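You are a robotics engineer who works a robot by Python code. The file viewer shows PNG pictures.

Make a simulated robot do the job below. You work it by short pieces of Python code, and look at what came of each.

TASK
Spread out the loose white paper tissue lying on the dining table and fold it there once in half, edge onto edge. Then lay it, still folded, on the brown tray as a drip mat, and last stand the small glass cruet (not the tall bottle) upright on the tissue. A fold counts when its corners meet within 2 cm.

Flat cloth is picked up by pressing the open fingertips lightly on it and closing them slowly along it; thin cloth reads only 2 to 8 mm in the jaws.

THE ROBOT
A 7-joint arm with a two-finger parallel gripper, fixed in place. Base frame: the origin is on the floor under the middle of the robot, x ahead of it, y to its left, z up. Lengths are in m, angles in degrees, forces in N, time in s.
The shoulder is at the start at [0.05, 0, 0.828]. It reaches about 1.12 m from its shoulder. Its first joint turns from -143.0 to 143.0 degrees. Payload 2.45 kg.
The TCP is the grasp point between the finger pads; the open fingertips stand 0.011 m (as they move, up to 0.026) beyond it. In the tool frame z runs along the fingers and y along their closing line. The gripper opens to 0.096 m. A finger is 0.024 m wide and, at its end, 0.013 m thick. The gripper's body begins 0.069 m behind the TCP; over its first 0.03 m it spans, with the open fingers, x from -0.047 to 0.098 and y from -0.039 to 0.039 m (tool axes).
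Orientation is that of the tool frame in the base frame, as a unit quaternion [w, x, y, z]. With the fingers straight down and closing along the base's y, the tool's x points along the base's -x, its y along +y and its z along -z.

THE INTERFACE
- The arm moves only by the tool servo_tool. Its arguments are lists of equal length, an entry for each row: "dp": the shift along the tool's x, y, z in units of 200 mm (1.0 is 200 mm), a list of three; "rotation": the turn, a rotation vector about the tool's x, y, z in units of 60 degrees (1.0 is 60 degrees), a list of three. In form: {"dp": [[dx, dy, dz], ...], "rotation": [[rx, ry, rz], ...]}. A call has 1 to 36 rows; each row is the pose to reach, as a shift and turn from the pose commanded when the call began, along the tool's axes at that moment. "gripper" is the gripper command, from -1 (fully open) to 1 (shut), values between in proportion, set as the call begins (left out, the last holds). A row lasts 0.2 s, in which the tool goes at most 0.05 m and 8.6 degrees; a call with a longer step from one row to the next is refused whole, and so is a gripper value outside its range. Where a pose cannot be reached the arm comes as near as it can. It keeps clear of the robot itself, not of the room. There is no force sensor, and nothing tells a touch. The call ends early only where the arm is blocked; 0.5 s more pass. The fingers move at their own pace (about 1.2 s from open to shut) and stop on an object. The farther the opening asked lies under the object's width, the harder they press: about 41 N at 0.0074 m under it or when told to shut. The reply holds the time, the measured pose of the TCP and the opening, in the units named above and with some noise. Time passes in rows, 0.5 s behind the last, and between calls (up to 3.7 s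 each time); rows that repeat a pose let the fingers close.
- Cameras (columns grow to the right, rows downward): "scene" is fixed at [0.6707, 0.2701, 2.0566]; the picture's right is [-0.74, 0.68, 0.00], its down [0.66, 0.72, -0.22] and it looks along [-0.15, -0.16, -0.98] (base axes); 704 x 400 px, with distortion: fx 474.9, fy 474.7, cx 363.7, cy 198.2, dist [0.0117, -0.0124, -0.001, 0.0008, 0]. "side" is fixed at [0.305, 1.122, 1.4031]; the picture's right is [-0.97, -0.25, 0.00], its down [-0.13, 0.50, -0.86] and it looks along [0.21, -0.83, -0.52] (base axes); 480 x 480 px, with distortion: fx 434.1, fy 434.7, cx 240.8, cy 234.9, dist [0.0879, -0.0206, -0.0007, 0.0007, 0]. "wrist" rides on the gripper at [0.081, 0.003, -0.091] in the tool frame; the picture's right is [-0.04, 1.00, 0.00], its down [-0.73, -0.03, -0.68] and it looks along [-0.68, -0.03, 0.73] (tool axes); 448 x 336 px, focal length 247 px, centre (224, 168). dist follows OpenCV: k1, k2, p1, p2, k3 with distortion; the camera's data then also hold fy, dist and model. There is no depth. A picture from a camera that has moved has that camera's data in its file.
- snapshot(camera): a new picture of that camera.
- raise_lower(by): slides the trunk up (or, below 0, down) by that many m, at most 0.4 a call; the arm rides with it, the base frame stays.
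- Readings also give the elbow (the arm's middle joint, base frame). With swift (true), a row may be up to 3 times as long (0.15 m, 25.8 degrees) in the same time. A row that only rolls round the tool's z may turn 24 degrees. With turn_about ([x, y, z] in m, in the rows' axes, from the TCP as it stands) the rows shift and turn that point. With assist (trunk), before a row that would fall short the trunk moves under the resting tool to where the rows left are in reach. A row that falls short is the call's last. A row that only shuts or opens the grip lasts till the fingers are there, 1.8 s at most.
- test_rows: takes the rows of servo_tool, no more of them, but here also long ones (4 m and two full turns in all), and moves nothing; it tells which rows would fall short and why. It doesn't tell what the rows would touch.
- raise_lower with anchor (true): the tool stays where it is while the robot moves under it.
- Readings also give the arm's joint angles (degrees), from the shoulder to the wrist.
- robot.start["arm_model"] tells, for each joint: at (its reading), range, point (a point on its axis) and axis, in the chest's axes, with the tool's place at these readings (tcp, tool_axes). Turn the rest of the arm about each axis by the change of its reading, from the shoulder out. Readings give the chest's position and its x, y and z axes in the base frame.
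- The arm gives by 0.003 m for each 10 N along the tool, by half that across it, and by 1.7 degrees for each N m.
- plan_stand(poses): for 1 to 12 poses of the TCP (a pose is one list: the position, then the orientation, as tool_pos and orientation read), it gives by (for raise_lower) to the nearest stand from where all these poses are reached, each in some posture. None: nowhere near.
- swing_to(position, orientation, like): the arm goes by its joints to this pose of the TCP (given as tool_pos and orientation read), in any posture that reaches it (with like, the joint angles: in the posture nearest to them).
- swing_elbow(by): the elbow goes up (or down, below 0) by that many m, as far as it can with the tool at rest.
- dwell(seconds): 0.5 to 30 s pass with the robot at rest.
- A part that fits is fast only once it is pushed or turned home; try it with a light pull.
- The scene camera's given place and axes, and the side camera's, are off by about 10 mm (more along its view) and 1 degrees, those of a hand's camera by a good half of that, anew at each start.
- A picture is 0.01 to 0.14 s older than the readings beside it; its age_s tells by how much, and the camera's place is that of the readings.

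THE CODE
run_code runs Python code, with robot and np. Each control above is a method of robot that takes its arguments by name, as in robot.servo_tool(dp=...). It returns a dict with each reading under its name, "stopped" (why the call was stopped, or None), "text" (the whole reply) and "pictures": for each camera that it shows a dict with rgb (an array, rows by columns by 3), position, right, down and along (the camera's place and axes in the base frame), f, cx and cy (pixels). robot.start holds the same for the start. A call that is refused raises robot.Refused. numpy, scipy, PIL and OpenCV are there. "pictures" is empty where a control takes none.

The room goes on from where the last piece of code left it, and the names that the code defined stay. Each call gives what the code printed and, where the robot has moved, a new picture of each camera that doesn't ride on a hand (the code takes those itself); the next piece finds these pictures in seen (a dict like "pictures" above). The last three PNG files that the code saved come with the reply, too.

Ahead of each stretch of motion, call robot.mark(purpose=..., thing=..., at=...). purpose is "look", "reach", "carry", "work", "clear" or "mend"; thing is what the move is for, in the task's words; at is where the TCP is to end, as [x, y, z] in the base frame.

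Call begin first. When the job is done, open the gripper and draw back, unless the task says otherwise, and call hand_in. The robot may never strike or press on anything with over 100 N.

Request:
begin()

```text
The code runs in /workdir/runs/start0.
time_s: 0.0
tool_pos: [0.4402, -0.2394, 1.1853]
orientation: [0.0, 0.0, 1.0, 0.0]
width: 0.0961
joint angles: [21.0, 6.3, 4.9, 10.6, -10.5, 39.3, -29.1]
elbow: [0.2412, -0.1293, 1.4022]
trunk travel left (down, up): [-0.488, 0.152]
chest position: [0.0004, 0.0006, 0.913]
chest axes: [[1.0, -0.0002, 0.0], [0.0002, 1.0, 0.0], [0.0, 0.0, 1.0]]
at 0 s; pictures: scene, side
```

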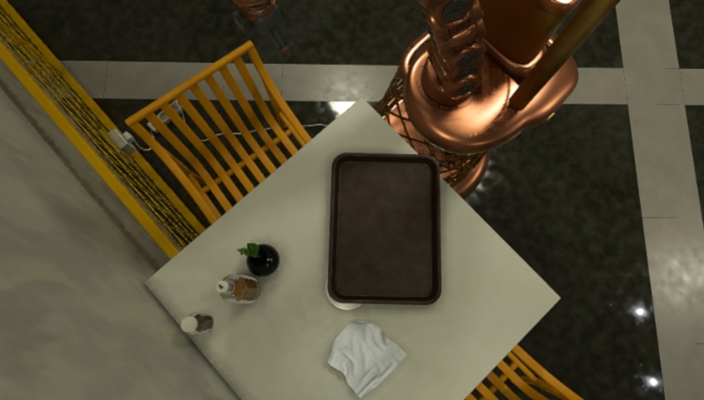

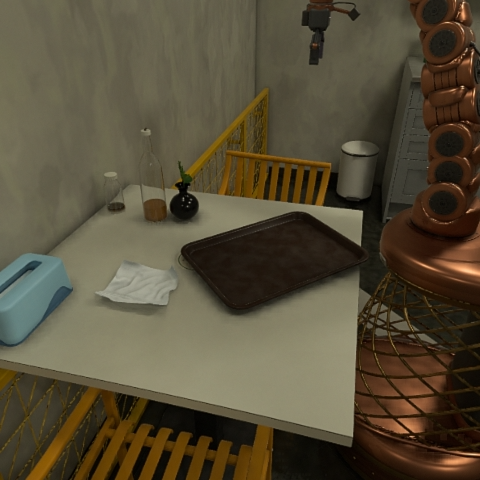

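```python
import cv2, json
from PIL import Image
s=robot.start
for k,v in s.items():
    if k!='pictures': print(k, v)
for n,p in s['pictures'].items():
    print(n,{k:(v if k!='rgb' else v.shape) for k,v in p.items()})
def save(name,img): Image.fromarray(img).save(name)
def crop(p,x0,y0,x1,y1,sc):
    im=p['rgb'] if isinstance(p,dict) else p
    return cv2.resize(im[y0:y1,x0:x1],None,fx=sc,fy=sc,interpolation=cv2.INTER_CUBIC)
S0=s['pictures']['scene'];D0=s['pictures']['side']
save('a.png',crop(S0,130,130,570,400,3))
save('b.png',crop(D0,0,110,400,350,3))
```

```text
stopped None
text time_s: 0.0
tool_pos: [0.4402, -0.2394, 1.1853]
orientation: [0.0, 0.0, 1.0, 0.0]
width: 0.0961
joint angles: [21.0, 6.3, 4.9, 10.6, -10.5, 39.3, -29.1]
elbow: [0.2412, -0.1293, 1.4022]
trunk travel left (down, up): [-0.488, 0.152]
chest position: [0.0004, 0.0006, 0.913]
chest axes: [[1.0, -0.0002, 0.0], [0.0002, 1.0, 0.0], [0.0, 0.0, 1.0]]
time_s 0.0
tool_pos [0.4402, -0.2394, 1.1853]
orientation [0.0, 0.0, 1.0, 0.0]
width 0.0961
joint angles [21.0, 6.3, 4.9, 10.6, -10.5, 39.3, -29.1]
elbow [0.2412, -0.1293, 1.4022]
trunk travel left (down, up) [-0.488, 0.152]
chest position [0.0004, 0.0006, 0.913]
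chest axes [[1.0, -0.0002, 0.0], [0.0002, 1.0, 0.0], [0.0, 0.0, 1.0]]
arm_model {'at': [20.99, 6.34, 4.89, 10.57, -10.47, 39.34, -29.15], 'range': [[-141.0, 141.0], [-24.0, 37.0], [-36.0, 36.0], [-17.0, 37.0], [-164.0, 164.0], [-39.0, 39.0], [-172.0, 172.0]], 'point': [[0.05, 0.0, -0.0849], [0.0715, -0.0083, 0.1373], [0.1117, -0.0301, 0.2689], [0.2404, -0.1272, 0.4891], [0.2941, -0.1572, 0.5218], [0.44, -0.2386, 0.4833], [0.44, -0.2386, 0.4233]], 'axis': [[0.0, 0.0, -1.0], [1.0746, 2.8009, 0.0], [1.7652, -0.6772, -0.6523], [1.6189, 3.6009, 0.6425], [0.7709, -0.4304, 0.4696], [1.4621, 2.6196, 0.0007], [0.0, 0.0002, -1.0]], 'slides': [False, False, False, False, False, False, False], 'tcp': [0.44, -0.2386, 0.2717], 'tool_axes': [[-1.0, 0.0004, 0.0], [0.0004, 1.0, 0.0002], [0.0, 0.0002, -1.0]]}
scene {'position': array([0.6707, 0.2701, 2.0566]), 'right': array([-0.7357,  0.6774,  0.    ]), 'down': array([ 0.6609,  0.7178, -0.2191]), 'along': array([-0.1484, -0.1612, -0.9757]), 'f': 474.9, 'cx': 363.7, 'cy': 198.2, 'fy': 474.7, 'dist': array([ 0.0117, -0.0124, -0.001 ,  0.0008,  0.    ]), 'model': 'radial', 'age_s': 0.026, 'rgb': (400, 704, 3)}
wrist {'position': array([ 0.3585, -0.2353,  1.2747]), 'right': array([4.070e-02, 9.992e-01, 3.000e-04]), 'down': array([ 0.7325, -0.0301,  0.6801]), 'along': array([ 0.6796, -0.0275, -0.7331]), 'f': 247.3, 'cx': 224.0, 'cy': 168.0, 'age_s': 0.053, 'rgb': (336, 448, 3)}
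side {'position': array([0.305 , 1.122 , 1.4031]), 'right': array([-0.9686, -0.2487,  0.    ]), 'down': array([-0.1284,  0.5002, -0.8563]), 'along': array([ 0.2129, -0.8294, -0.5164]), 'f': 434.1, 'cx': 240.8, 'cy': 234.9, 'fy': 434.7, 'dist': array([ 0.0879, -0.0206, -0.0007,  0.0007,  0.    ]), 'model': 'radial', 'age_s': 0.037, 'rgb': (480, 480, 3)}
at 0 s; pictures: a.png, b.png
```

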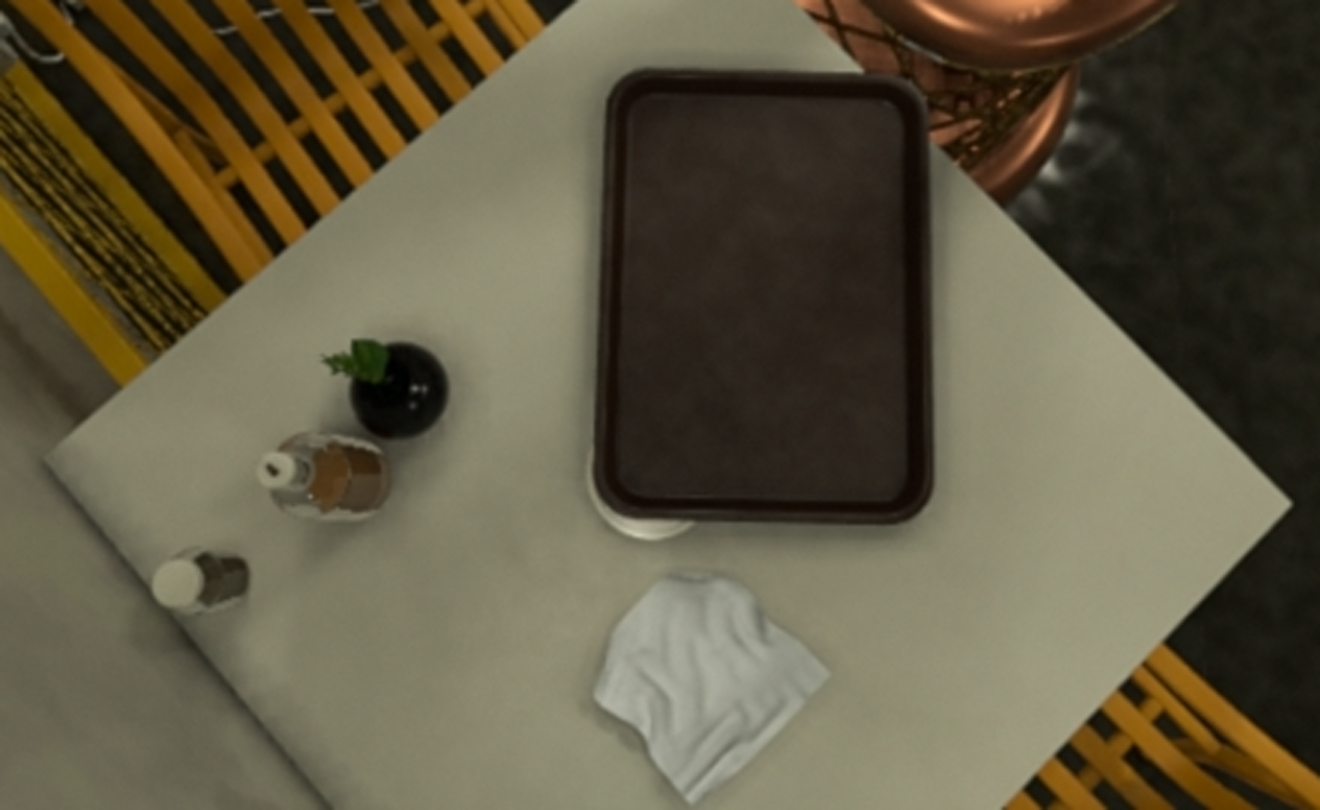

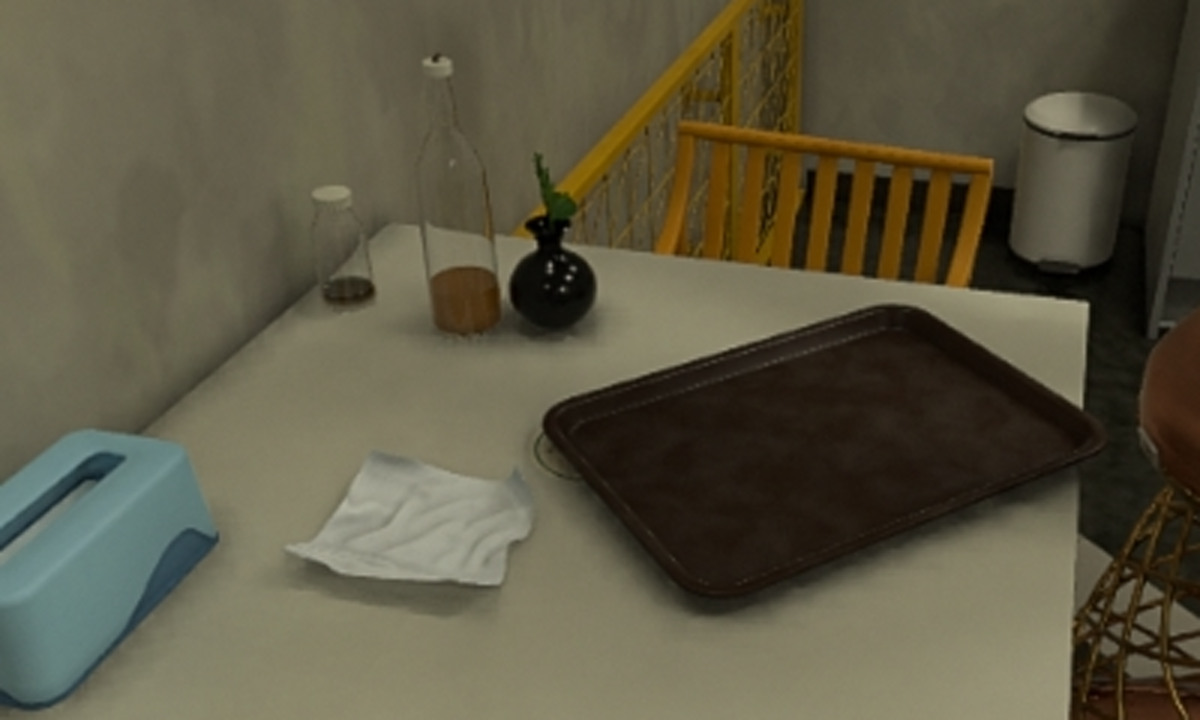

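```python
from scipy.spatial.transform import Rotation as Rot
def ray(p,u,v):
    K=np.array([[p['f'],0,p['cx']],[0,p.get('fy',p['f']),p['cy']],[0,0,1.]])
    d=p.get('dist',np.zeros(5))
    xy=cv2.undistortPoints(np.array([[[u,v]]],float),K,np.array(d,float))[0,0]
    r=xy[0]*np.array(p['right'])+xy[1]*np.array(p['down'])+np.array(p['along'])
    return np.array(p['position']),r/np.linalg.norm(r)
def onz(p,u,v,z):
    o,r=ray(p,u,v); return o+r*(z-o[2])/r[2]
def tri(*obs):
    A=np.zeros((3,3));b=np.zeros(3);rs=[]
    for p,u,v in obs:
        o,r=ray(p,u,v);M=np.eye(3)-np.outer(r,r);A+=M;b+=M@o;rs.append((o,M))
    x=np.linalg.solve(A,b)
    return x,[float(np.linalg.norm(M@(x-o))) for o,M in rs]
def proj(p,X):
    X=np.atleast_2d(X).astype(float)-p['position']
    c=np.stack([X@p['right'],X@p['down'],X@p['along']],1)
    K=np.array([[p['f'],0,p['cx']],[0,p.get('fy',p['f']),p['cy']],[0,0,1.]])
    return cv2.projectPoints(c,np.zeros(3),np.zeros(3),K,np.array(p.get('dist',np.zeros(5)),float))[0][:,0]
np.set_printoptions(precision=4,suppress=True)
a=lambda x,y:(S0,130+(x+.5)/3-.5,130+(y+.5)/3-.5)
b=lambda x,y:(D0,(x+.5)/3-.5,110+(y+.5)/3-.5)
print('tbl far',tri(a(45,460),b(388,224)))
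print('tbl near right',tri((S0,362,99),b(1088,301)))
print('tbl near left',tri(a(1293,504),(D0,352.5,436)))
print('cruet top',tri(a(178,583),b(332,192)))
print('cruet liquid',tri(a(222,578),b(348,290)))
print('bottle top',tri(a(275,470),b(437,62)))
print('vase',tri(a(399,390),b(553,288)))
print('tis1',tri(a(692,803),b(287,549)))
print('tis2',tri(a(830,675),b(502,584)))
print('tis3',tri(a(594,695),b(374,453)))
print('tis4',tri(a(690,575),b(516,465)))
save('a.png',crop(S0,310,280,430,400,8))
save('b.png',crop(D0,85,235,205,325,10))
save('c.png',crop(s['pictures']['wrist'],0,0,448,336,2))
```

```text
tbl far (array([ 1.0644, -0.1796,  0.7425]), [0.006716748012417595, 0.006716748012417414])
tbl near right (array([ 0.252 , -0.1771,  0.7411]), [0.016732881475452047, 0.01673288147545198])
tbl near left (array([0.2478, 0.6216, 0.7177]), [0.010539479141750085, 0.010539479141750078])
cruet top (array([1.0074, 0.0154, 0.8703]), [0.004933845331141169, 0.00493384533114116])
cruet liquid (array([1.0089, 0.0143, 0.7573]), [0.004737449390405522, 0.004737449390405304])
bottle top (array([0.8643, 0.033 , 1.0224]), [0.0050923040373962464, 0.005092304037396369])
vase (array([ 0.7836, -0.0024,  0.7803]), [0.006793481132144457, 0.0067934811321447176])
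tis1 (array([0.8312, 0.4323, 0.7655]), [0.0018358609905978747, 0.0018358609905977572])
tis2 (array([0.6646, 0.4332, 0.7643]), [0.011319197534520199, 0.011319197534520237])
tis3 (array([0.8283, 0.3082, 0.7724]), [0.007589195932226591, 0.0075891959322264245])
tis4 (array([0.7031, 0.2922, 0.7706]), [0.004491662171267142, 0.004491662171267381])
at 0 s; pictures: a.png, b.png, c.png
```

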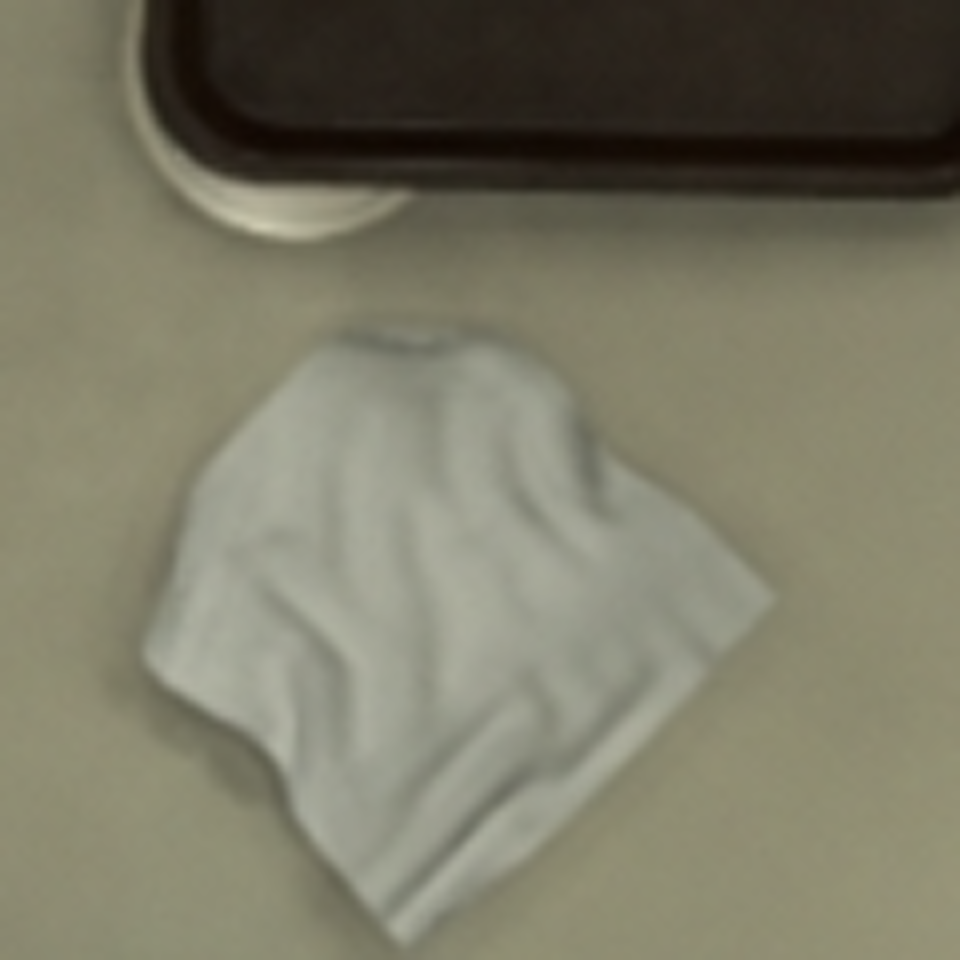

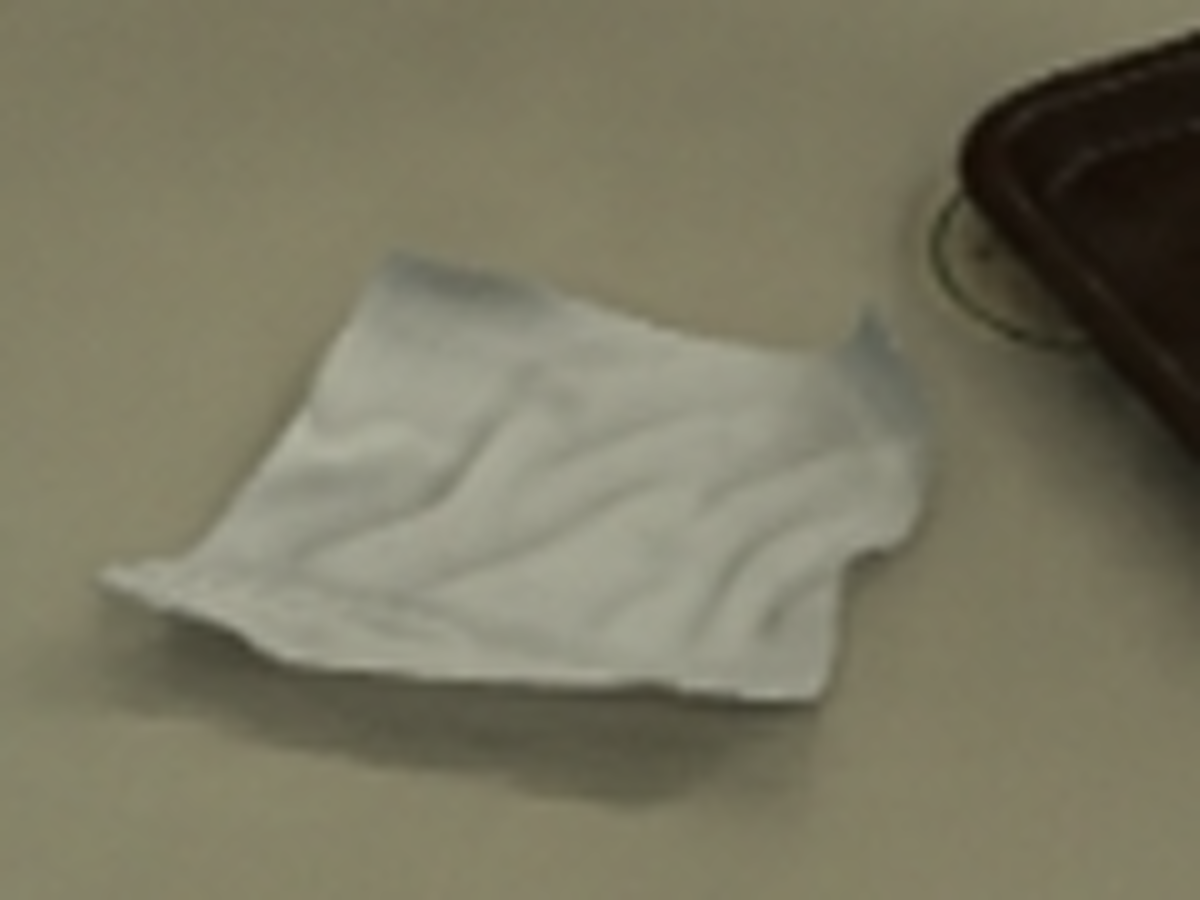

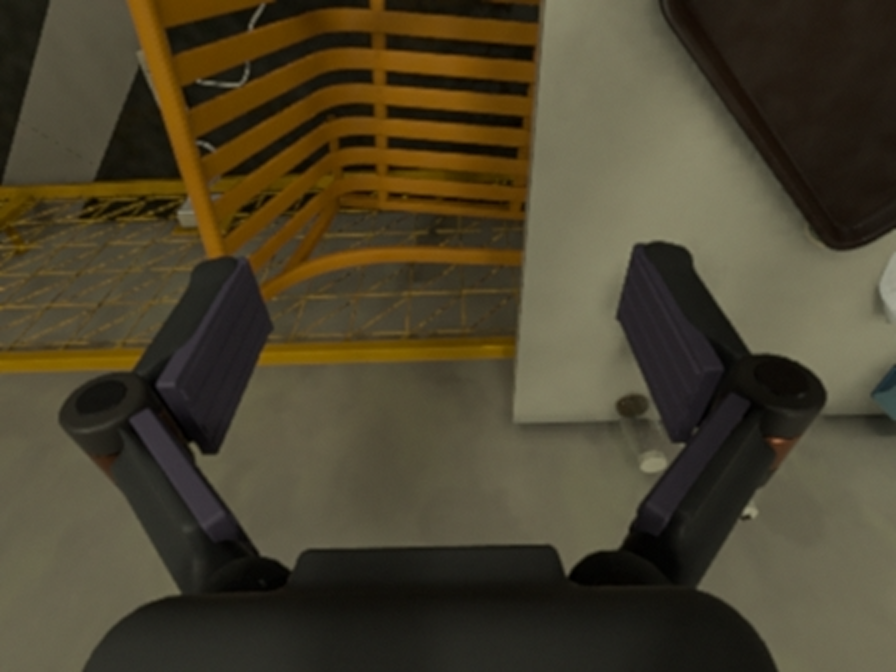

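```python
def snap(c,n=1):
    ps=[]
    for i in range(n):
        r=robot.snapshot(camera=c); ps.append(r['pictures'][c])
    p=dict(ps[-1]); p['rgb']=np.mean([q['rgb'].astype(float) for q in ps],0).round().astype(np.uint8)
    global last
    last=r
    return p
S1=snap('scene',4);D1=snap('side',4);W1=snap('wrist',4)
print(last['text'])
def enh(im,lo=None,hi=None):
    im=im.astype(float)
    lo=np.percentile(im,1) if lo is None else lo; hi=np.percentile(im,99.7) if hi is None else hi
    return np.clip((im-lo)/(hi-lo)*255,0,255).astype(np.uint8)
save('a.png',enh(crop(S1,310,280,430,400,8)))
save('b.png',enh(crop(D1,85,235,205,325,10)))
save('c.png',enh(crop(W1,224,0,448,280,4)))
```

```text
taken
at 0 s; pictures: a.png, b.png, c.png
```

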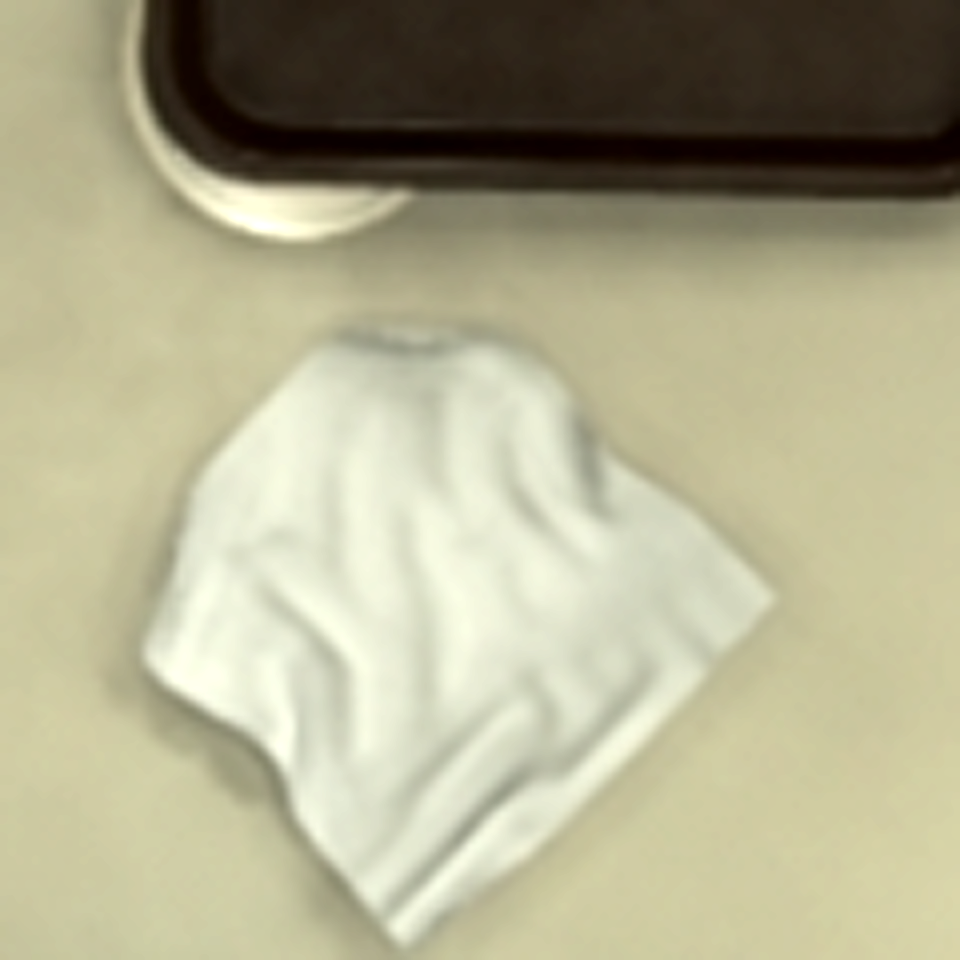

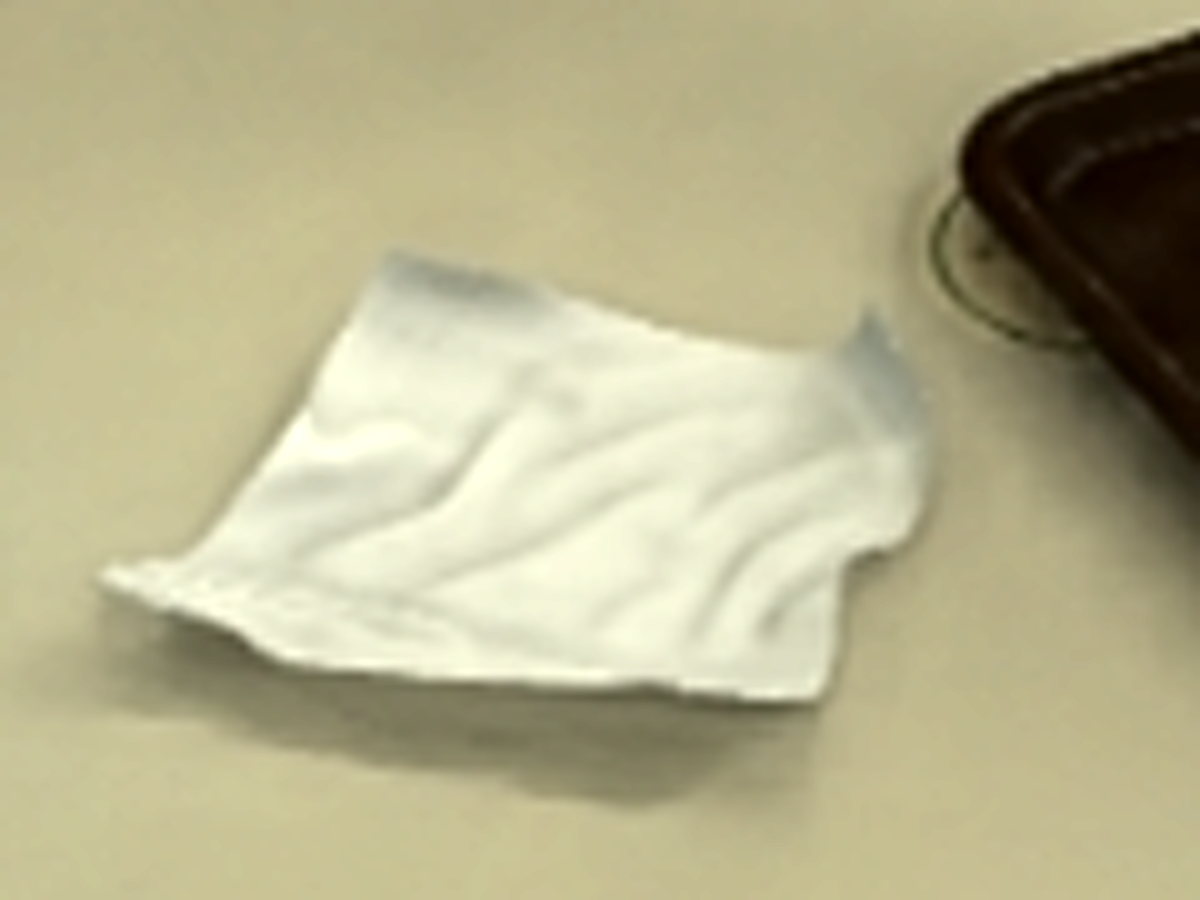

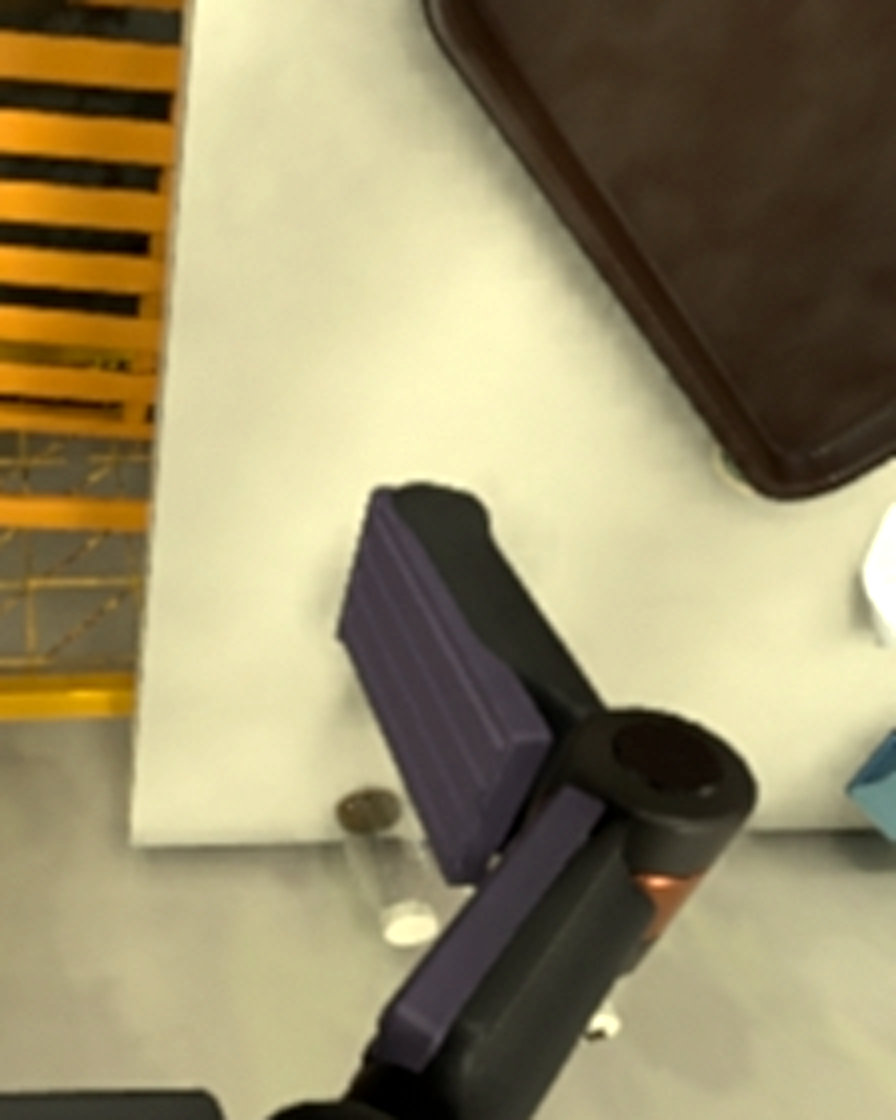

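```python
AM=s['arm_model']
q0=np.array(AM['at']);PT=np.array(AM['point']);AX=np.array(AM['axis']);RG=np.array(AM['range'])
def fk(q,chest=np.array([0,0,0.913])):
    R=np.eye(3);t=np.zeros(3);pts=[]
    for i in range(7):
        pts.append(R@PT[i]+t+chest)
        Ri=Rot.from_rotvec(AX[i]*np.radians(q[i]-q0[i])).as_matrix()
        t=t+R@(PT[i]-Ri@PT[i]);R=R@Ri
    return R@np.array(AM['tcp'])+t+chest,R@np.array(AM['tool_axes']).T,np.array(pts)
print(fk(q0)); print(fk(np.zeros(7)))
def quat(R):
    x,y,z,w=Rot.from_matrix(R).as_quat(); return [float(w),float(x),float(y),float(z)]
def qmat(q): return Rot.from_quat([q[1],q[2],q[3],q[0]]).as_matrix()
Rdown=np.array([[-1,0,0],[0,1,0],[0,0,-1.]])
def Rz(a): return Rot.from_euler('z',a,degrees=True).as_matrix()
def Rx(a): return Rot.from_euler('x',a,degrees=True).as_matrix()
def Ry(a): return Rot.from_euler('y',a,degrees=True).as_matrix()
def ps(p,R): return [float(v) for v in p]+quat(R)
for nm,p,R in [('tis',[0.75,0.43,0.76],Rdown),('tis far',[0.83,0.43,0.76],Rdown),('tis tilt',[0.75,0.43,0.76],Rx(-45)@Rdown),('tis tilt2',[0.75,0.29,0.76],Rx(45)@Rdown),('tray',[0.5,0.15,0.77],Rdown),('cruet',[1.008,0.015,0.85],Rdown),('cruet15',[1.008,0.015,0.85],Ry(-15)@Rdown),('cruet30',[1.008,0.015,0.85],Ry(-30)@Rdown)]:
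    print(nm,robot.plan_stand(poses=[ps(p,R)])['text'])
for nm,(u,v) in dict(box1=(72,290),box2=(14,345)).items(): print(nm,onz(D1,u,v,0.745))
for nm,(u,v) in dict(t1=(332,153),t2=(440,154),t3=(441,304),t4=(328,303)).items(): print(nm,onz(S1,u,v,0.77))
```

```text
(array([ 0.44  , -0.2386,  1.1847]), array([[-1.    ,  0.0004,  0.    ],
       [ 0.0004,  1.    ,  0.0002],
       [ 0.    ,  0.0002, -1.    ]]), array([[ 0.05  ,  0.    ,  0.8281],
       [ 0.0715, -0.0083,  1.0503],
       [ 0.1117, -0.0301,  1.1819],
       [ 0.2404, -0.1272,  1.4021],
       [ 0.2941, -0.1572,  1.4348],
       [ 0.44  , -0.2386,  1.3963],
       [ 0.44  , -0.2386,  1.3363]]))
(array([ 0.2604, -0.006 ,  1.8626]), array([[ 1.    , -0.0002,  0.0004],
       [ 0.0002,  1.    , -0.0001],
       [-0.0004,  0.0001,  1.    ]]), array([[ 0.05  ,  0.    ,  0.8281],
       [ 0.073 , -0.    ,  1.0503],
       [ 0.073 , -0.006 ,  1.1895],
       [ 0.1477, -0.006 ,  1.452 ],
       [ 0.1478, -0.006 ,  1.5216],
       [ 0.2603, -0.006 ,  1.651 ],
       [ 0.2603, -0.006 ,  1.711 ]]))
tis by: None
tis far by: None
tis tilt by: None
tis tilt2 by: 0.0
tray by: 0.0
cruet by: None
cruet15 by: None
cruet30 by: None
box1 [0.9051 0.4136 0.745 ]
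box2 [0.9151 0.5988 0.745 ]
t1 [ 0.4521 -0.1001  0.77  ]
t2 [0.229  0.1095 0.77  ]
t3 [0.519  0.4068 0.77  ]
t4 [0.7371 0.2027 0.77  ]
at 0 s; pictures: scene, side
```

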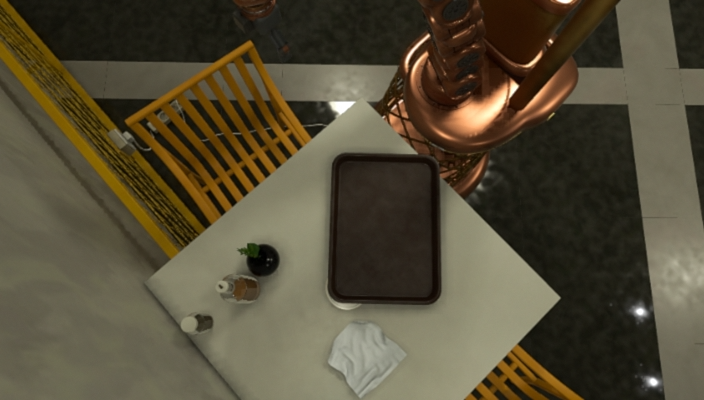

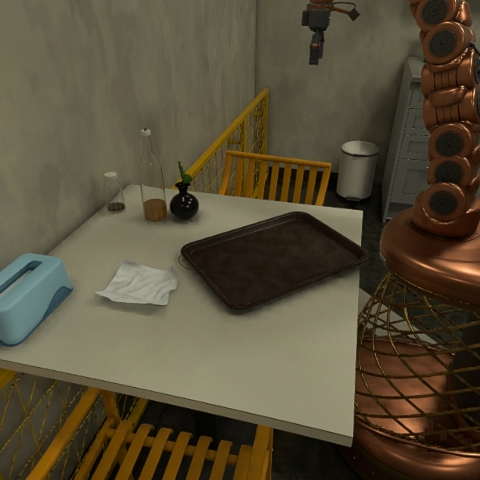

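```python
from scipy.optimize import least_squares, minimize
def ik(p,R,qi,h=0.913,w=0.002):
    ch=np.array([0,0,h])
    def f(q):
        pp,RR,_=fk(q,ch)
        return np.r_[pp-p,0.3*Rot.from_matrix(RR@R.T).as_rotvec(),w*np.radians(q-qi)*np.linalg.norm(AX,axis=1)*0.3]
    r=least_squares(f,np.clip(qi,RG[:,0]+1e-3,RG[:,1]-1e-3),bounds=(RG[:,0],RG[:,1]))
    pp,RR,_=fk(r.x,ch)
    return r.x,np.linalg.norm(pp-p),np.degrees(np.linalg.norm(Rot.from_matrix(RR@R.T).as_rotvec()))
def maxr(z,tilt,h):
    ch=np.array([0,0,h]);d=np.array([np.sin(np.radians(tilt)),0,-np.cos(np.radians(tilt))])
    def full(x): return np.array([0,x[0],0,x[1],0,x[2],0])
    def con(x):
        p,R,_=fk(full(x),ch); return [p[2]-z,np.arctan2(R[0,2],-R[2,2])-np.radians(tilt)]
    r=minimize(lambda x:-fk(full(x),ch)[0][0],[20,5,25],bounds=[RG[1],RG[3],RG[5]],constraints={'type':'eq','fun':con},method='SLSQP',options=dict(ftol=1e-9,maxiter=200))
    return -r.fun-0.05,r.x,np.abs(con(r.x)).max()
for dh in [0.1,0,-0.1,-0.2,-0.3]:
    print('dh',dh)
    for tilt in [0,10,20,30,45,60,75]:
        r,x,e=maxr(0.77,tilt,0.913+dh); print('  ',tilt,round(r,3),x.round(1),round(e,4))
for nm,p in dict(t1=(0.831,0.432),t2=(0.665,0.433),t3=(0.828,0.308),t4=(0.69,0.29),cr=(1.008,0.015)).items(): print(nm,np.hypot(p[0]-0.05,p[1]),np.degrees(np.arctan2(p[1],p[0]-0.05)))
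```

```text
dh 0.1
   0 0.638 [31.6 -4.7 34.7] 0.0
   10 0.673 [31.7 -4.7 31.3] 0.0
   20 0.706 [32.  -4.7 27.6] 0.0
   30 0.735 [32.5 -4.7 23.8] 0.0
   45 0.767 [33.6 -4.7 17.7] 0.0
   60 0.781 [35.  -4.7 11.3] 0.0
   75 0.775 [36.7 -4.7  4.6] 0.0
dh 0
   0 0.657 [28.6 -4.7 37.8] 0.0
   10 0.693 [28.6 -4.7 34.3] 0.0
   20 0.727 [28.9 -4.7 30.7] 0.0
   30 0.759 [29.4 -4.7 26.9] 0.0
   45 0.796 [30.4 -4.7 20.9] 0.0
   60 0.819 [31.8 -4.7 14.5] 0.0
   75 0.823 [33.4 -4.7  7.9] 0.0
dh -0.1
   0 0.658 [24.6 -2.7 39. ] 0.0
   10 0.696 [25.6 -4.7 37.3] 0.0
   20 0.732 [25.9 -4.7 33.7] 0.0
   30 0.766 [26.4 -4.7 29.9] 0.0
   45 0.809 [27.4 -4.7 23.9] 0.0
   60 0.839 [28.7 -4.7 17.6] 0.0
   75 0.852 [30.3 -4.7 11. ] 0.0
dh -0.2
   0 0.635 [19.8  0.9 39. ] 0.0
   10 0.683 [21.9 -3.1 39. ] 0.0
   20 0.722 [22.9 -4.7 36.7] 0.0
   30 0.758 [23.4 -4.7 32.9] 0.0
   45 0.806 [24.4 -4.7 26.9] 0.0
   60 0.843 [25.7 -4.7 20.6] 0.0
   75 0.864 [27.3 -4.7 14.1] 0.0
dh -0.3
   0 0.581 [14.4  4.9 39. ] 0.0
   10 0.644 [16.8  0.6 39. ] 0.0
   20 0.694 [19.3 -3.8 39. ] 0.0
   30 0.733 [20.3 -4.7 36. ] 0.0
   45 0.787 [21.4 -4.7 30. ] 0.0
   60 0.831 [22.7 -4.7 23.6] 0.0
   75 0.86 [24.3 -4.7 17.1] 0.0
t1 0.8925161062972476 28.948604845570234
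t2 0.7521396146992924 35.1480370755363
t3 0.836748468776609 21.597963276982885
t4 0.7026378868236468 24.376468616674774
cr 0.9581174249537475 0.8970422437931106
at 0 s; pictures: none, as the robot has not moved
```

```python
import time
t0=time.time()
def stand(p,R):
    r=robot.plan_stand(poses=[ps(p,R)]); return r.get('by')
for tilt in [0,15,30,45,60,75,90]:
    lo,hi=0.55,1.15;by=None
    for i in range(6):
        m=(lo+hi)/2
        b_=stand([0.05+m,0,0.77],Ry(-tilt)@Rdown)
        if b_ is None: hi=m
        else: lo=m;by=b_
    print(tilt,round(lo,3),by,round(time.time()-t0,1))
```

```text
0 0.747 0.1 1.2
15 0.812 0.1 2.4
30 0.869 0.1 3.6
45 0.925 0.0 4.8
60 0.963 0.0 6.0
75 0.991 -0.1 7.2
90 1.0 -0.2 8.5
at 0 s; pictures: scene, side
```

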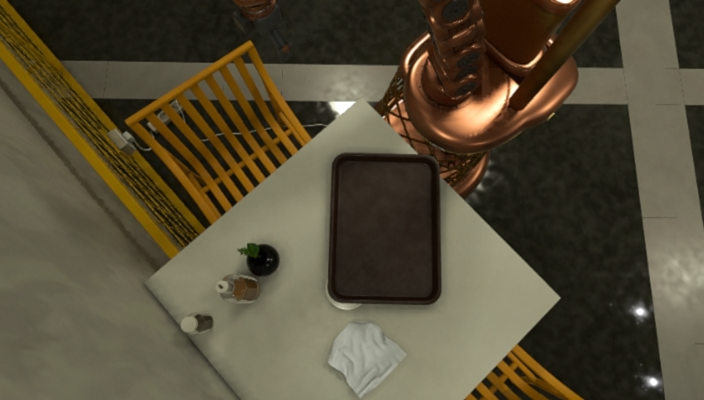

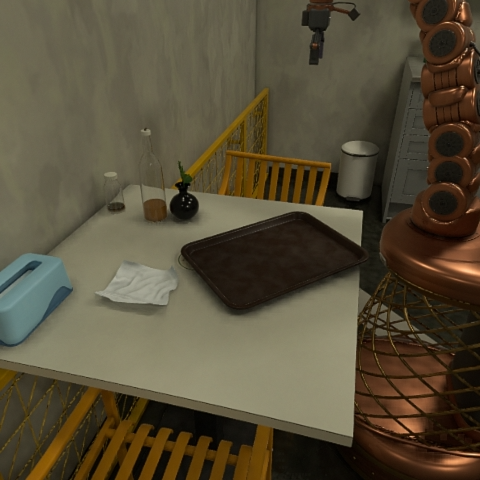

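```python
def fk2(q,h=0.913,L=None):
    L=LL if L is None else L
    R=Rz(-q[0]);p=np.array([0.05,0,h]);pts=[p.copy()];key=[]
    def rr(ax,a): 
        a=np.radians(a);c,s_=np.cos(a),np.sin(a)
        return {'x':np.array([[1,0,0],[0,c,-s_],[0,s_,c]]),'y':np.array([[c,0,s_],[0,1,0],[-s_,0,c]]),'z':np.array([[c,-s_,0],[s_,c,0],[0,0,1]])}[ax]
    for i in range(3):
        R=R@rr('y',q[1])
        if i==2:key.append(p.copy())
        p=p+R[:,2]*L[0];pts.append(p.copy())
    for i in range(2):
        R=R@rr('x',q[2])
        if i==1:key.append(p.copy())
        p=p+R[:,2]*L[0];pts.append(p.copy())
    for i in range(4):
        R=R@rr('y',q[3])
        if i==3:key.append(p.copy())
        p=p+R[:,2]*L[0];pts.append(p.copy())
    key.append(p.copy())
    R=R@rr('z',q[4]);p=p+R[:,2]*L[1];pts.append(p.copy())
    for i in range(3):
        R=R@rr('y',q[5])
        if i==2:key.append(p.copy())
        p=p+R[:,2]*(L[0] if i<2 else 0.06);pts.append(p.copy())
    key.append(p.copy())
    R=R@rr('z',q[6]);p=p+R[:,2]*0.1516;pts.append(p.copy())
    return p,R,np.array(pts),np.array(key)
LL=[0.0696,0.062]
p,R,pts,key=fk2(q0);print(p,R);print(key-[0,0,0.913]-PT[1:])
def maxr(z,tilt,h):
    def full(x): return np.array([0,x[0],0,x[1],0,x[2],0])
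    def con(x):
        p,R,_,_=fk2(full(x),h); return [p[2]-z,np.arctan2(R[0,2],-R[2,2])-np.radians(tilt)]
    r=minimize(lambda x:-fk2(full(x),h)[0][0],[20,5,25],bounds=[RG[1],RG[3],RG[5]],constraints={'type':'eq','fun':con},method='SLSQP',options=dict(ftol=1e-9,maxiter=200))
    return -r.fun-0.05,r.x,np.abs(con(r.x)).max()
for dh in [0.1,0,-0.1,-0.2]:
    print('dh',dh,[(tilt,round(maxr(0.77,tilt,0.913+dh)[0],3)) for tilt in [0,15,30,45,60,75,90]])
save('a.png',enh(crop(D1,280,0,480,260,4)))
save('b.png',enh(crop(S1,200,0,620,200,3)))
```

```text
[ 0.4396 -0.2383  1.1842] [[-1.      0.0003  0.0004]
 [ 0.0003  1.      0.    ]
 [-0.0004  0.     -1.    ]]
[[-0.0001  0.0001 -0.0002]
 [-0.0001  0.0001 -0.0005]
 [-0.0004  0.0003 -0.0007]
 [-0.0005  0.0003 -0.0007]
 [-0.0005  0.0003 -0.0005]
 [-0.0005  0.0003 -0.0005]]
dh 0.1 [(0, np.float64(0.747)), (15, np.float64(0.813)), (30, np.float64(0.871)), (45, np.float64(0.917)), (60, np.float64(0.945)), (75, np.float64(0.949)), (90, np.float64(0.922))]
dh 0 [(0, np.float64(0.745)), (15, np.float64(0.812)), (30, np.float64(0.875)), (45, np.float64(0.926)), (60, np.float64(0.962)), (75, np.float64(0.979)), (90, np.float64(0.971))]
dh -0.1 [(0, np.float64(0.728)), (15, np.float64(0.797)), (30, np.float64(0.864)), (45, np.float64(0.922)), (60, np.float64(0.965)), (75, np.float64(0.99)), (90, np.float64(0.992))]
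dh -0.2 [(0, np.float64(0.689)), (15, np.float64(0.767)), (30, np.float64(0.839)), (45, np.float64(0.903)), (60, np.float64(0.954)), (75, np.float64(0.987)), (90, np.float64(0.998))]
at 0 s; pictures: a.png, b.png
```

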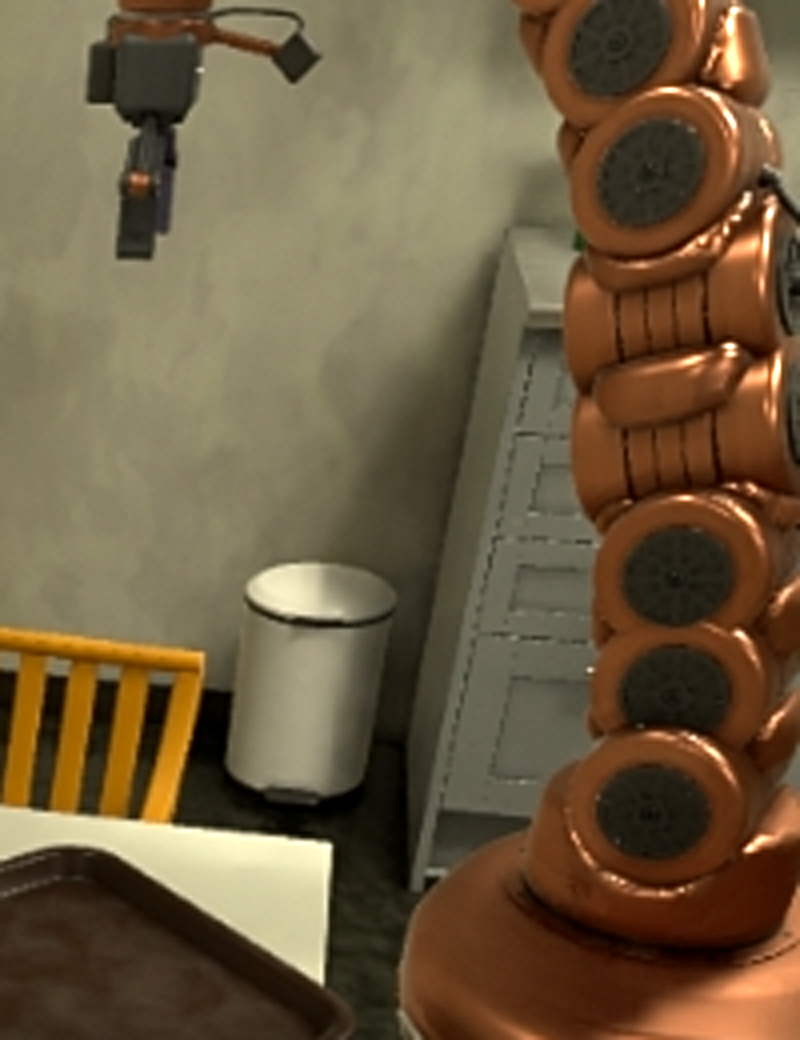

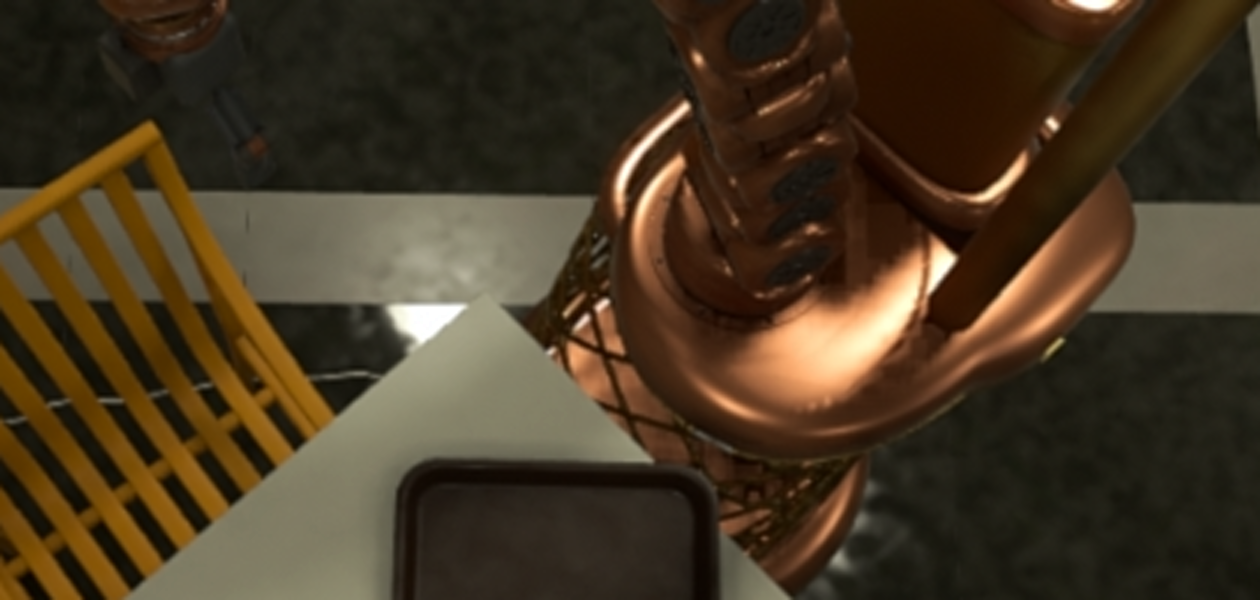

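```python
MUL=np.array([1,3,2,4,1,3,1.])
def ik2(p,R,qi,h=0.913,w=0.001):
    def f(q):
        pp,RR,_,_=fk2(q,h)
        return np.r_[pp-p,0.3*Rot.from_matrix(RR@R.T).as_rotvec(),w*np.radians(q-qi)*MUL*0.3]
    r=least_squares(f,np.clip(qi,RG[:,0]+1e-3,RG[:,1]-1e-3),bounds=(RG[:,0],RG[:,1]),x_scale=1/MUL*30,max_nfev=80)
    pp,RR,_,_=fk2(r.x,h)
    return r.x,np.linalg.norm(pp-p),np.degrees(np.linalg.norm(Rot.from_matrix(RR@R.T).as_rotvec()))
def Rt(yaw,tilt,roll=0):  # tool z heads to azimuth yaw, leaning tilt from straight down; roll 0: camera behind/below, 180: camera ahead/on top
    return Rz(yaw)@Ry(-tilt)@Rdown@Rz(roll)
cr=np.array([1.008,0.015,0.0])
for dh in [0.05,0,-0.08]:
  for tilt in [55,65,75,85]:
    out=[]
    for yaw in [-50,-40,-30,-20,20,30,40,50]:
        R=Rt(yaw,tilt,180);p=cr+[0,0,0.835]-R[:,2]*0.003
        best=None
        for q5 in [np.sign(yaw)*60]:
            qi=np.array([yaw*0.2,28,0,-4,q5,10,-q5*0.9+180*np.sign(yaw)*1.0]);qi[6]=np.clip(qi[6],-170,170)
            q,e,ea=ik2(p,R,qi,0.913+dh)
        out.append((yaw,round(e*1000,1)))
    print(dh,tilt,[(a_,float(b_)) for a_,b_ in out])
```

```text
0.05 55 [(-50, 62.6), (-40, 44.9), (-30, 28.8), (-20, 15.2), (20, 13.2), (30, 26.1), (40, 41.9), (50, 59.3)]
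0.05 65 [(-50, 58.3), (-40, 38.1), (-30, 19.1), (-20, 2.4), (20, 0.0), (30, 15.9), (40, 34.6), (50, 54.6)]
0.05 75 [(-50, 57.3), (-40, 35.5), (-30, 14.6), (-20, 0.0), (20, 0.0), (30, 11.1), (40, 31.7), (50, 53.4)]
0.05 85 [(-50, 59.7), (-40, 37.5), (-30, 16.3), (-20, 0.0), (20, 0.0), (30, 12.7), (40, 33.6), (50, 55.7)]
0 55 [(-50, 61.4), (-40, 43.7), (-30, 27.7), (-20, 14.4), (20, 12.4), (30, 25.1), (40, 40.7), (50, 58.1)]
0 65 [(-50, 55.7), (-40, 35.4), (-30, 16.4), (-20, 0.0), (20, 0.0), (30, 13.2), (40, 31.9), (50, 52.0)]
0 75 [(-50, 53.2), (-40, 31.1), (-30, 9.9), (-20, 0.0), (20, 0.0), (30, 6.2), (40, 27.2), (50, 49.2)]
0 85 [(-50, 54.1), (-40, 31.3), (-30, 9.4), (-20, 0.0), (20, 0.0), (30, 5.6), (40, 27.3), (50, 49.9)]
-0.08 55 [(-50, 63.8), (-40, 46.5), (-30, 31.0), (-20, 18.2), (20, 16.3), (30, 28.4), (40, 43.5), (50, 60.6)]
-0.08 65 [(-50, 56.1), (-40, 36.0), (-30, 17.4), (-20, 1.3), (20, 0.0), (30, 14.3), (40, 32.5), (50, 52.4)]
-0.08 75 [(-50, 51.2), (-40, 29.0), (-30, 7.8), (-20, 0.0), (20, 0.0), (30, 4.2), (40, 25.1), (50, 47.2)]
-0.08 85 [(-50, 49.5), (-40, 26.3), (-30, 3.8), (-20, 0.0), (20, 0.0), (30, 0.0), (40, 22.2), (50, 45.3)]
at 0 s; pictures: none, as the robot has not moved
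```

```python
from scipy.spatial.transform import Slerp
from scipy.interpolate import PchipInterpolator, CubicSpline
cmd=[np.array(s['tool_pos']),qmat(s['orientation'])]
state=s; LOG=[]
def path(wps,v=0.04,w=7.0,ease=True,start=None,nmin=2,smooth=0.12):
    """wps: list of (p,R); v m/row and w deg/row at the top speed"""
    st=cmd if start is None else start
    P=[np.array(st[0],float)]+[np.array(x[0],float) for x in wps];Rs=[st[1]]+[x[1] for x in wps]
    c=[0]
    for i in range(1,len(P)):
        c.append(c[-1]+max(np.linalg.norm(P[i]-P[i-1])/v,np.degrees(np.linalg.norm(Rot.from_matrix(Rs[i]@Rs[i-1].T).as_rotvec()))/w,1e-3))
    c=np.array(c);fp=PchipInterpolator(c,np.array(P)) if len(P)>2 else (lambda t:P[0]+np.outer(t/c[-1],P[1]-P[0]))
    sl=Slerp(c,Rot.from_matrix(np.array(Rs)))
    n=max(nmin,int(np.ceil(c[-1]+(2 if ease else 0))))
    while True:
        vel=np.ones(n)
        if ease:
            for k,f in enumerate([0.35,0.7]):
                if k<n: vel[k]=min(vel[k],f);vel[-1-k]=min(vel[-1-k],f)
        t=np.minimum(np.cumsum(vel)/vel.sum()*c[-1],c[-1])
        pp=np.asarray(fp(t));RR=sl(t).as_matrix()
        dpm=np.linalg.norm(np.diff(np.vstack([P[0],pp]),axis=0),axis=1).max()
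        Ra=np.concatenate([[Rs[0]],RR]);drm=max(np.degrees(np.linalg.norm(Rot.from_matrix(Ra[i+1]@Ra[i].T).as_rotvec())) for i in range(n))
        if dpm<0.049 and drm<8.5: break
        n+=1
    return list(zip(pp,RR))
def rows(poses,start=None):
    p0,R0=cmd if start is None else start
    dp=[(R0.T@(p-p0)/0.2).tolist() for p,R in poses]
    rv=[];prev=np.zeros(3)
    for p,R in poses:
        r=Rot.from_matrix(R0.T@R).as_rotvec();n=np.linalg.norm(r)
        if n>1e-6:
            r2=r-2*np.pi*r/n
            if np.linalg.norm(r2-prev)<np.linalg.norm(r-prev): r=r2
        prev=r;rv.append((np.degrees(r)/60).tolist())
    return dp,rv
def test(poses):
    dp,rv=rows(poses);return robot.test_rows(dp=dp,rotation=rv)['text']
def g_of(wd): return float(np.clip(1-2*wd/0.096,-1,1))
def go(poses,width=None,show=True,**kw):
    global state
    dp,rv=rows(poses)
    if width is not None: kw['gripper']=g_of(width)
    r=robot.servo_tool(dp=dp,rotation=rv,**kw);state=r
    cmd[0],cmd[1]=np.array(poses[-1][0],float),poses[-1][1]
    e=np.array(r['tool_pos'])-cmd[0];ea=np.degrees(Rot.from_matrix(qmat(r['orientation'])@cmd[1].T).as_rotvec())
    LOG.append((cmd[0].copy(),cmd[1].copy(),r['tool_pos'],r['orientation'],r['width']))
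    if show: print('t',r['time_s'],'pos',r['tool_pos'],'err mm',(e*1000).round(1),'deg',ea.round(1),'w',r['width'],'q',r['joint angles'],'chest',r['chest position'][2],'stopped',r['stopped'])
    if r['stopped']: print(r['text'])
    return r
tgt=np.array([0.685,0.35,0.90]);Rg=Rt(0,12)
P=path([([0.58,0.08,1.07],Rt(0,6)),(tgt,Rg)],v=0.045)
print(len(P),test(P))
```

```text
18 every row is in reach
at 0 s; pictures: scene, side
```

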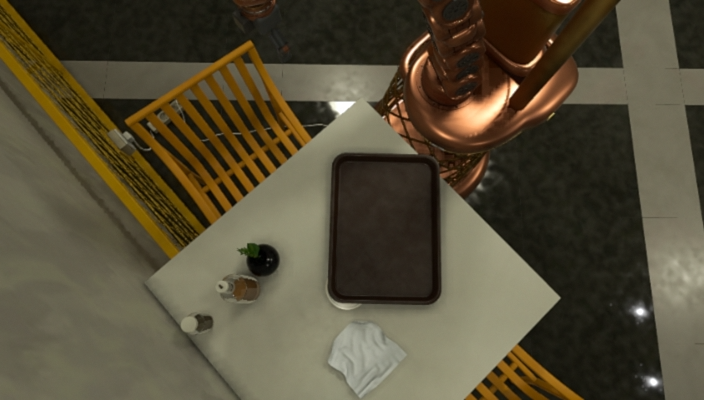

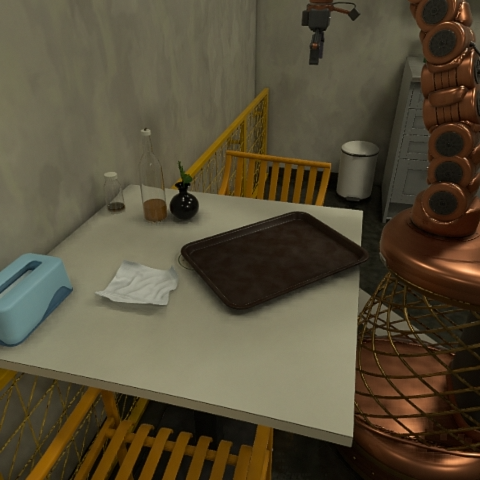

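```python
tgt=np.array([0.65,0.345,0.89])
robot.mark(purpose='reach',thing='white paper tissue',at=tgt.tolist())
go(path([([0.555,0.08,1.03],Rt(0,3))],v=0.046))
W2=snap('wrist',3);S2=snap('scene',2);D2=snap('side',2);st2=state
go(path([(tgt,Rt(0,6))],v=0.046))
W3=snap('wrist',3);S3=snap('scene',2);D3=snap('side',2);st3=state
save('a.png',crop(W2,0,0,448,336,3));save('b.png',crop(W3,0,0,448,336,3))
save('c.png',enh(crop(D3,85,235,205,325,10)))
```

```text
t 2.8 pos [0.5553, 0.0828, 1.029] err mm [ 0.3  2.8 -1. ] deg [-0.2  0.  -0. ] w 0.0961 q [-0.4, 7.1, -6.9, 18.0, 12.4, 27.7, 4.6] chest 0.9131 stopped None
t 5.2 pos [0.6507, 0.3463, 0.8882] err mm [ 0.7  1.3 -1.8] deg [-0.1  0.2  0.1] w 0.0961 q [-7.7, 20.1, -15.5, 5.8, 11.3, 29.4, 35.9] chest 0.9131 stopped None
at 5 s; pictures: scene, side, a.png, b.png, c.png
```

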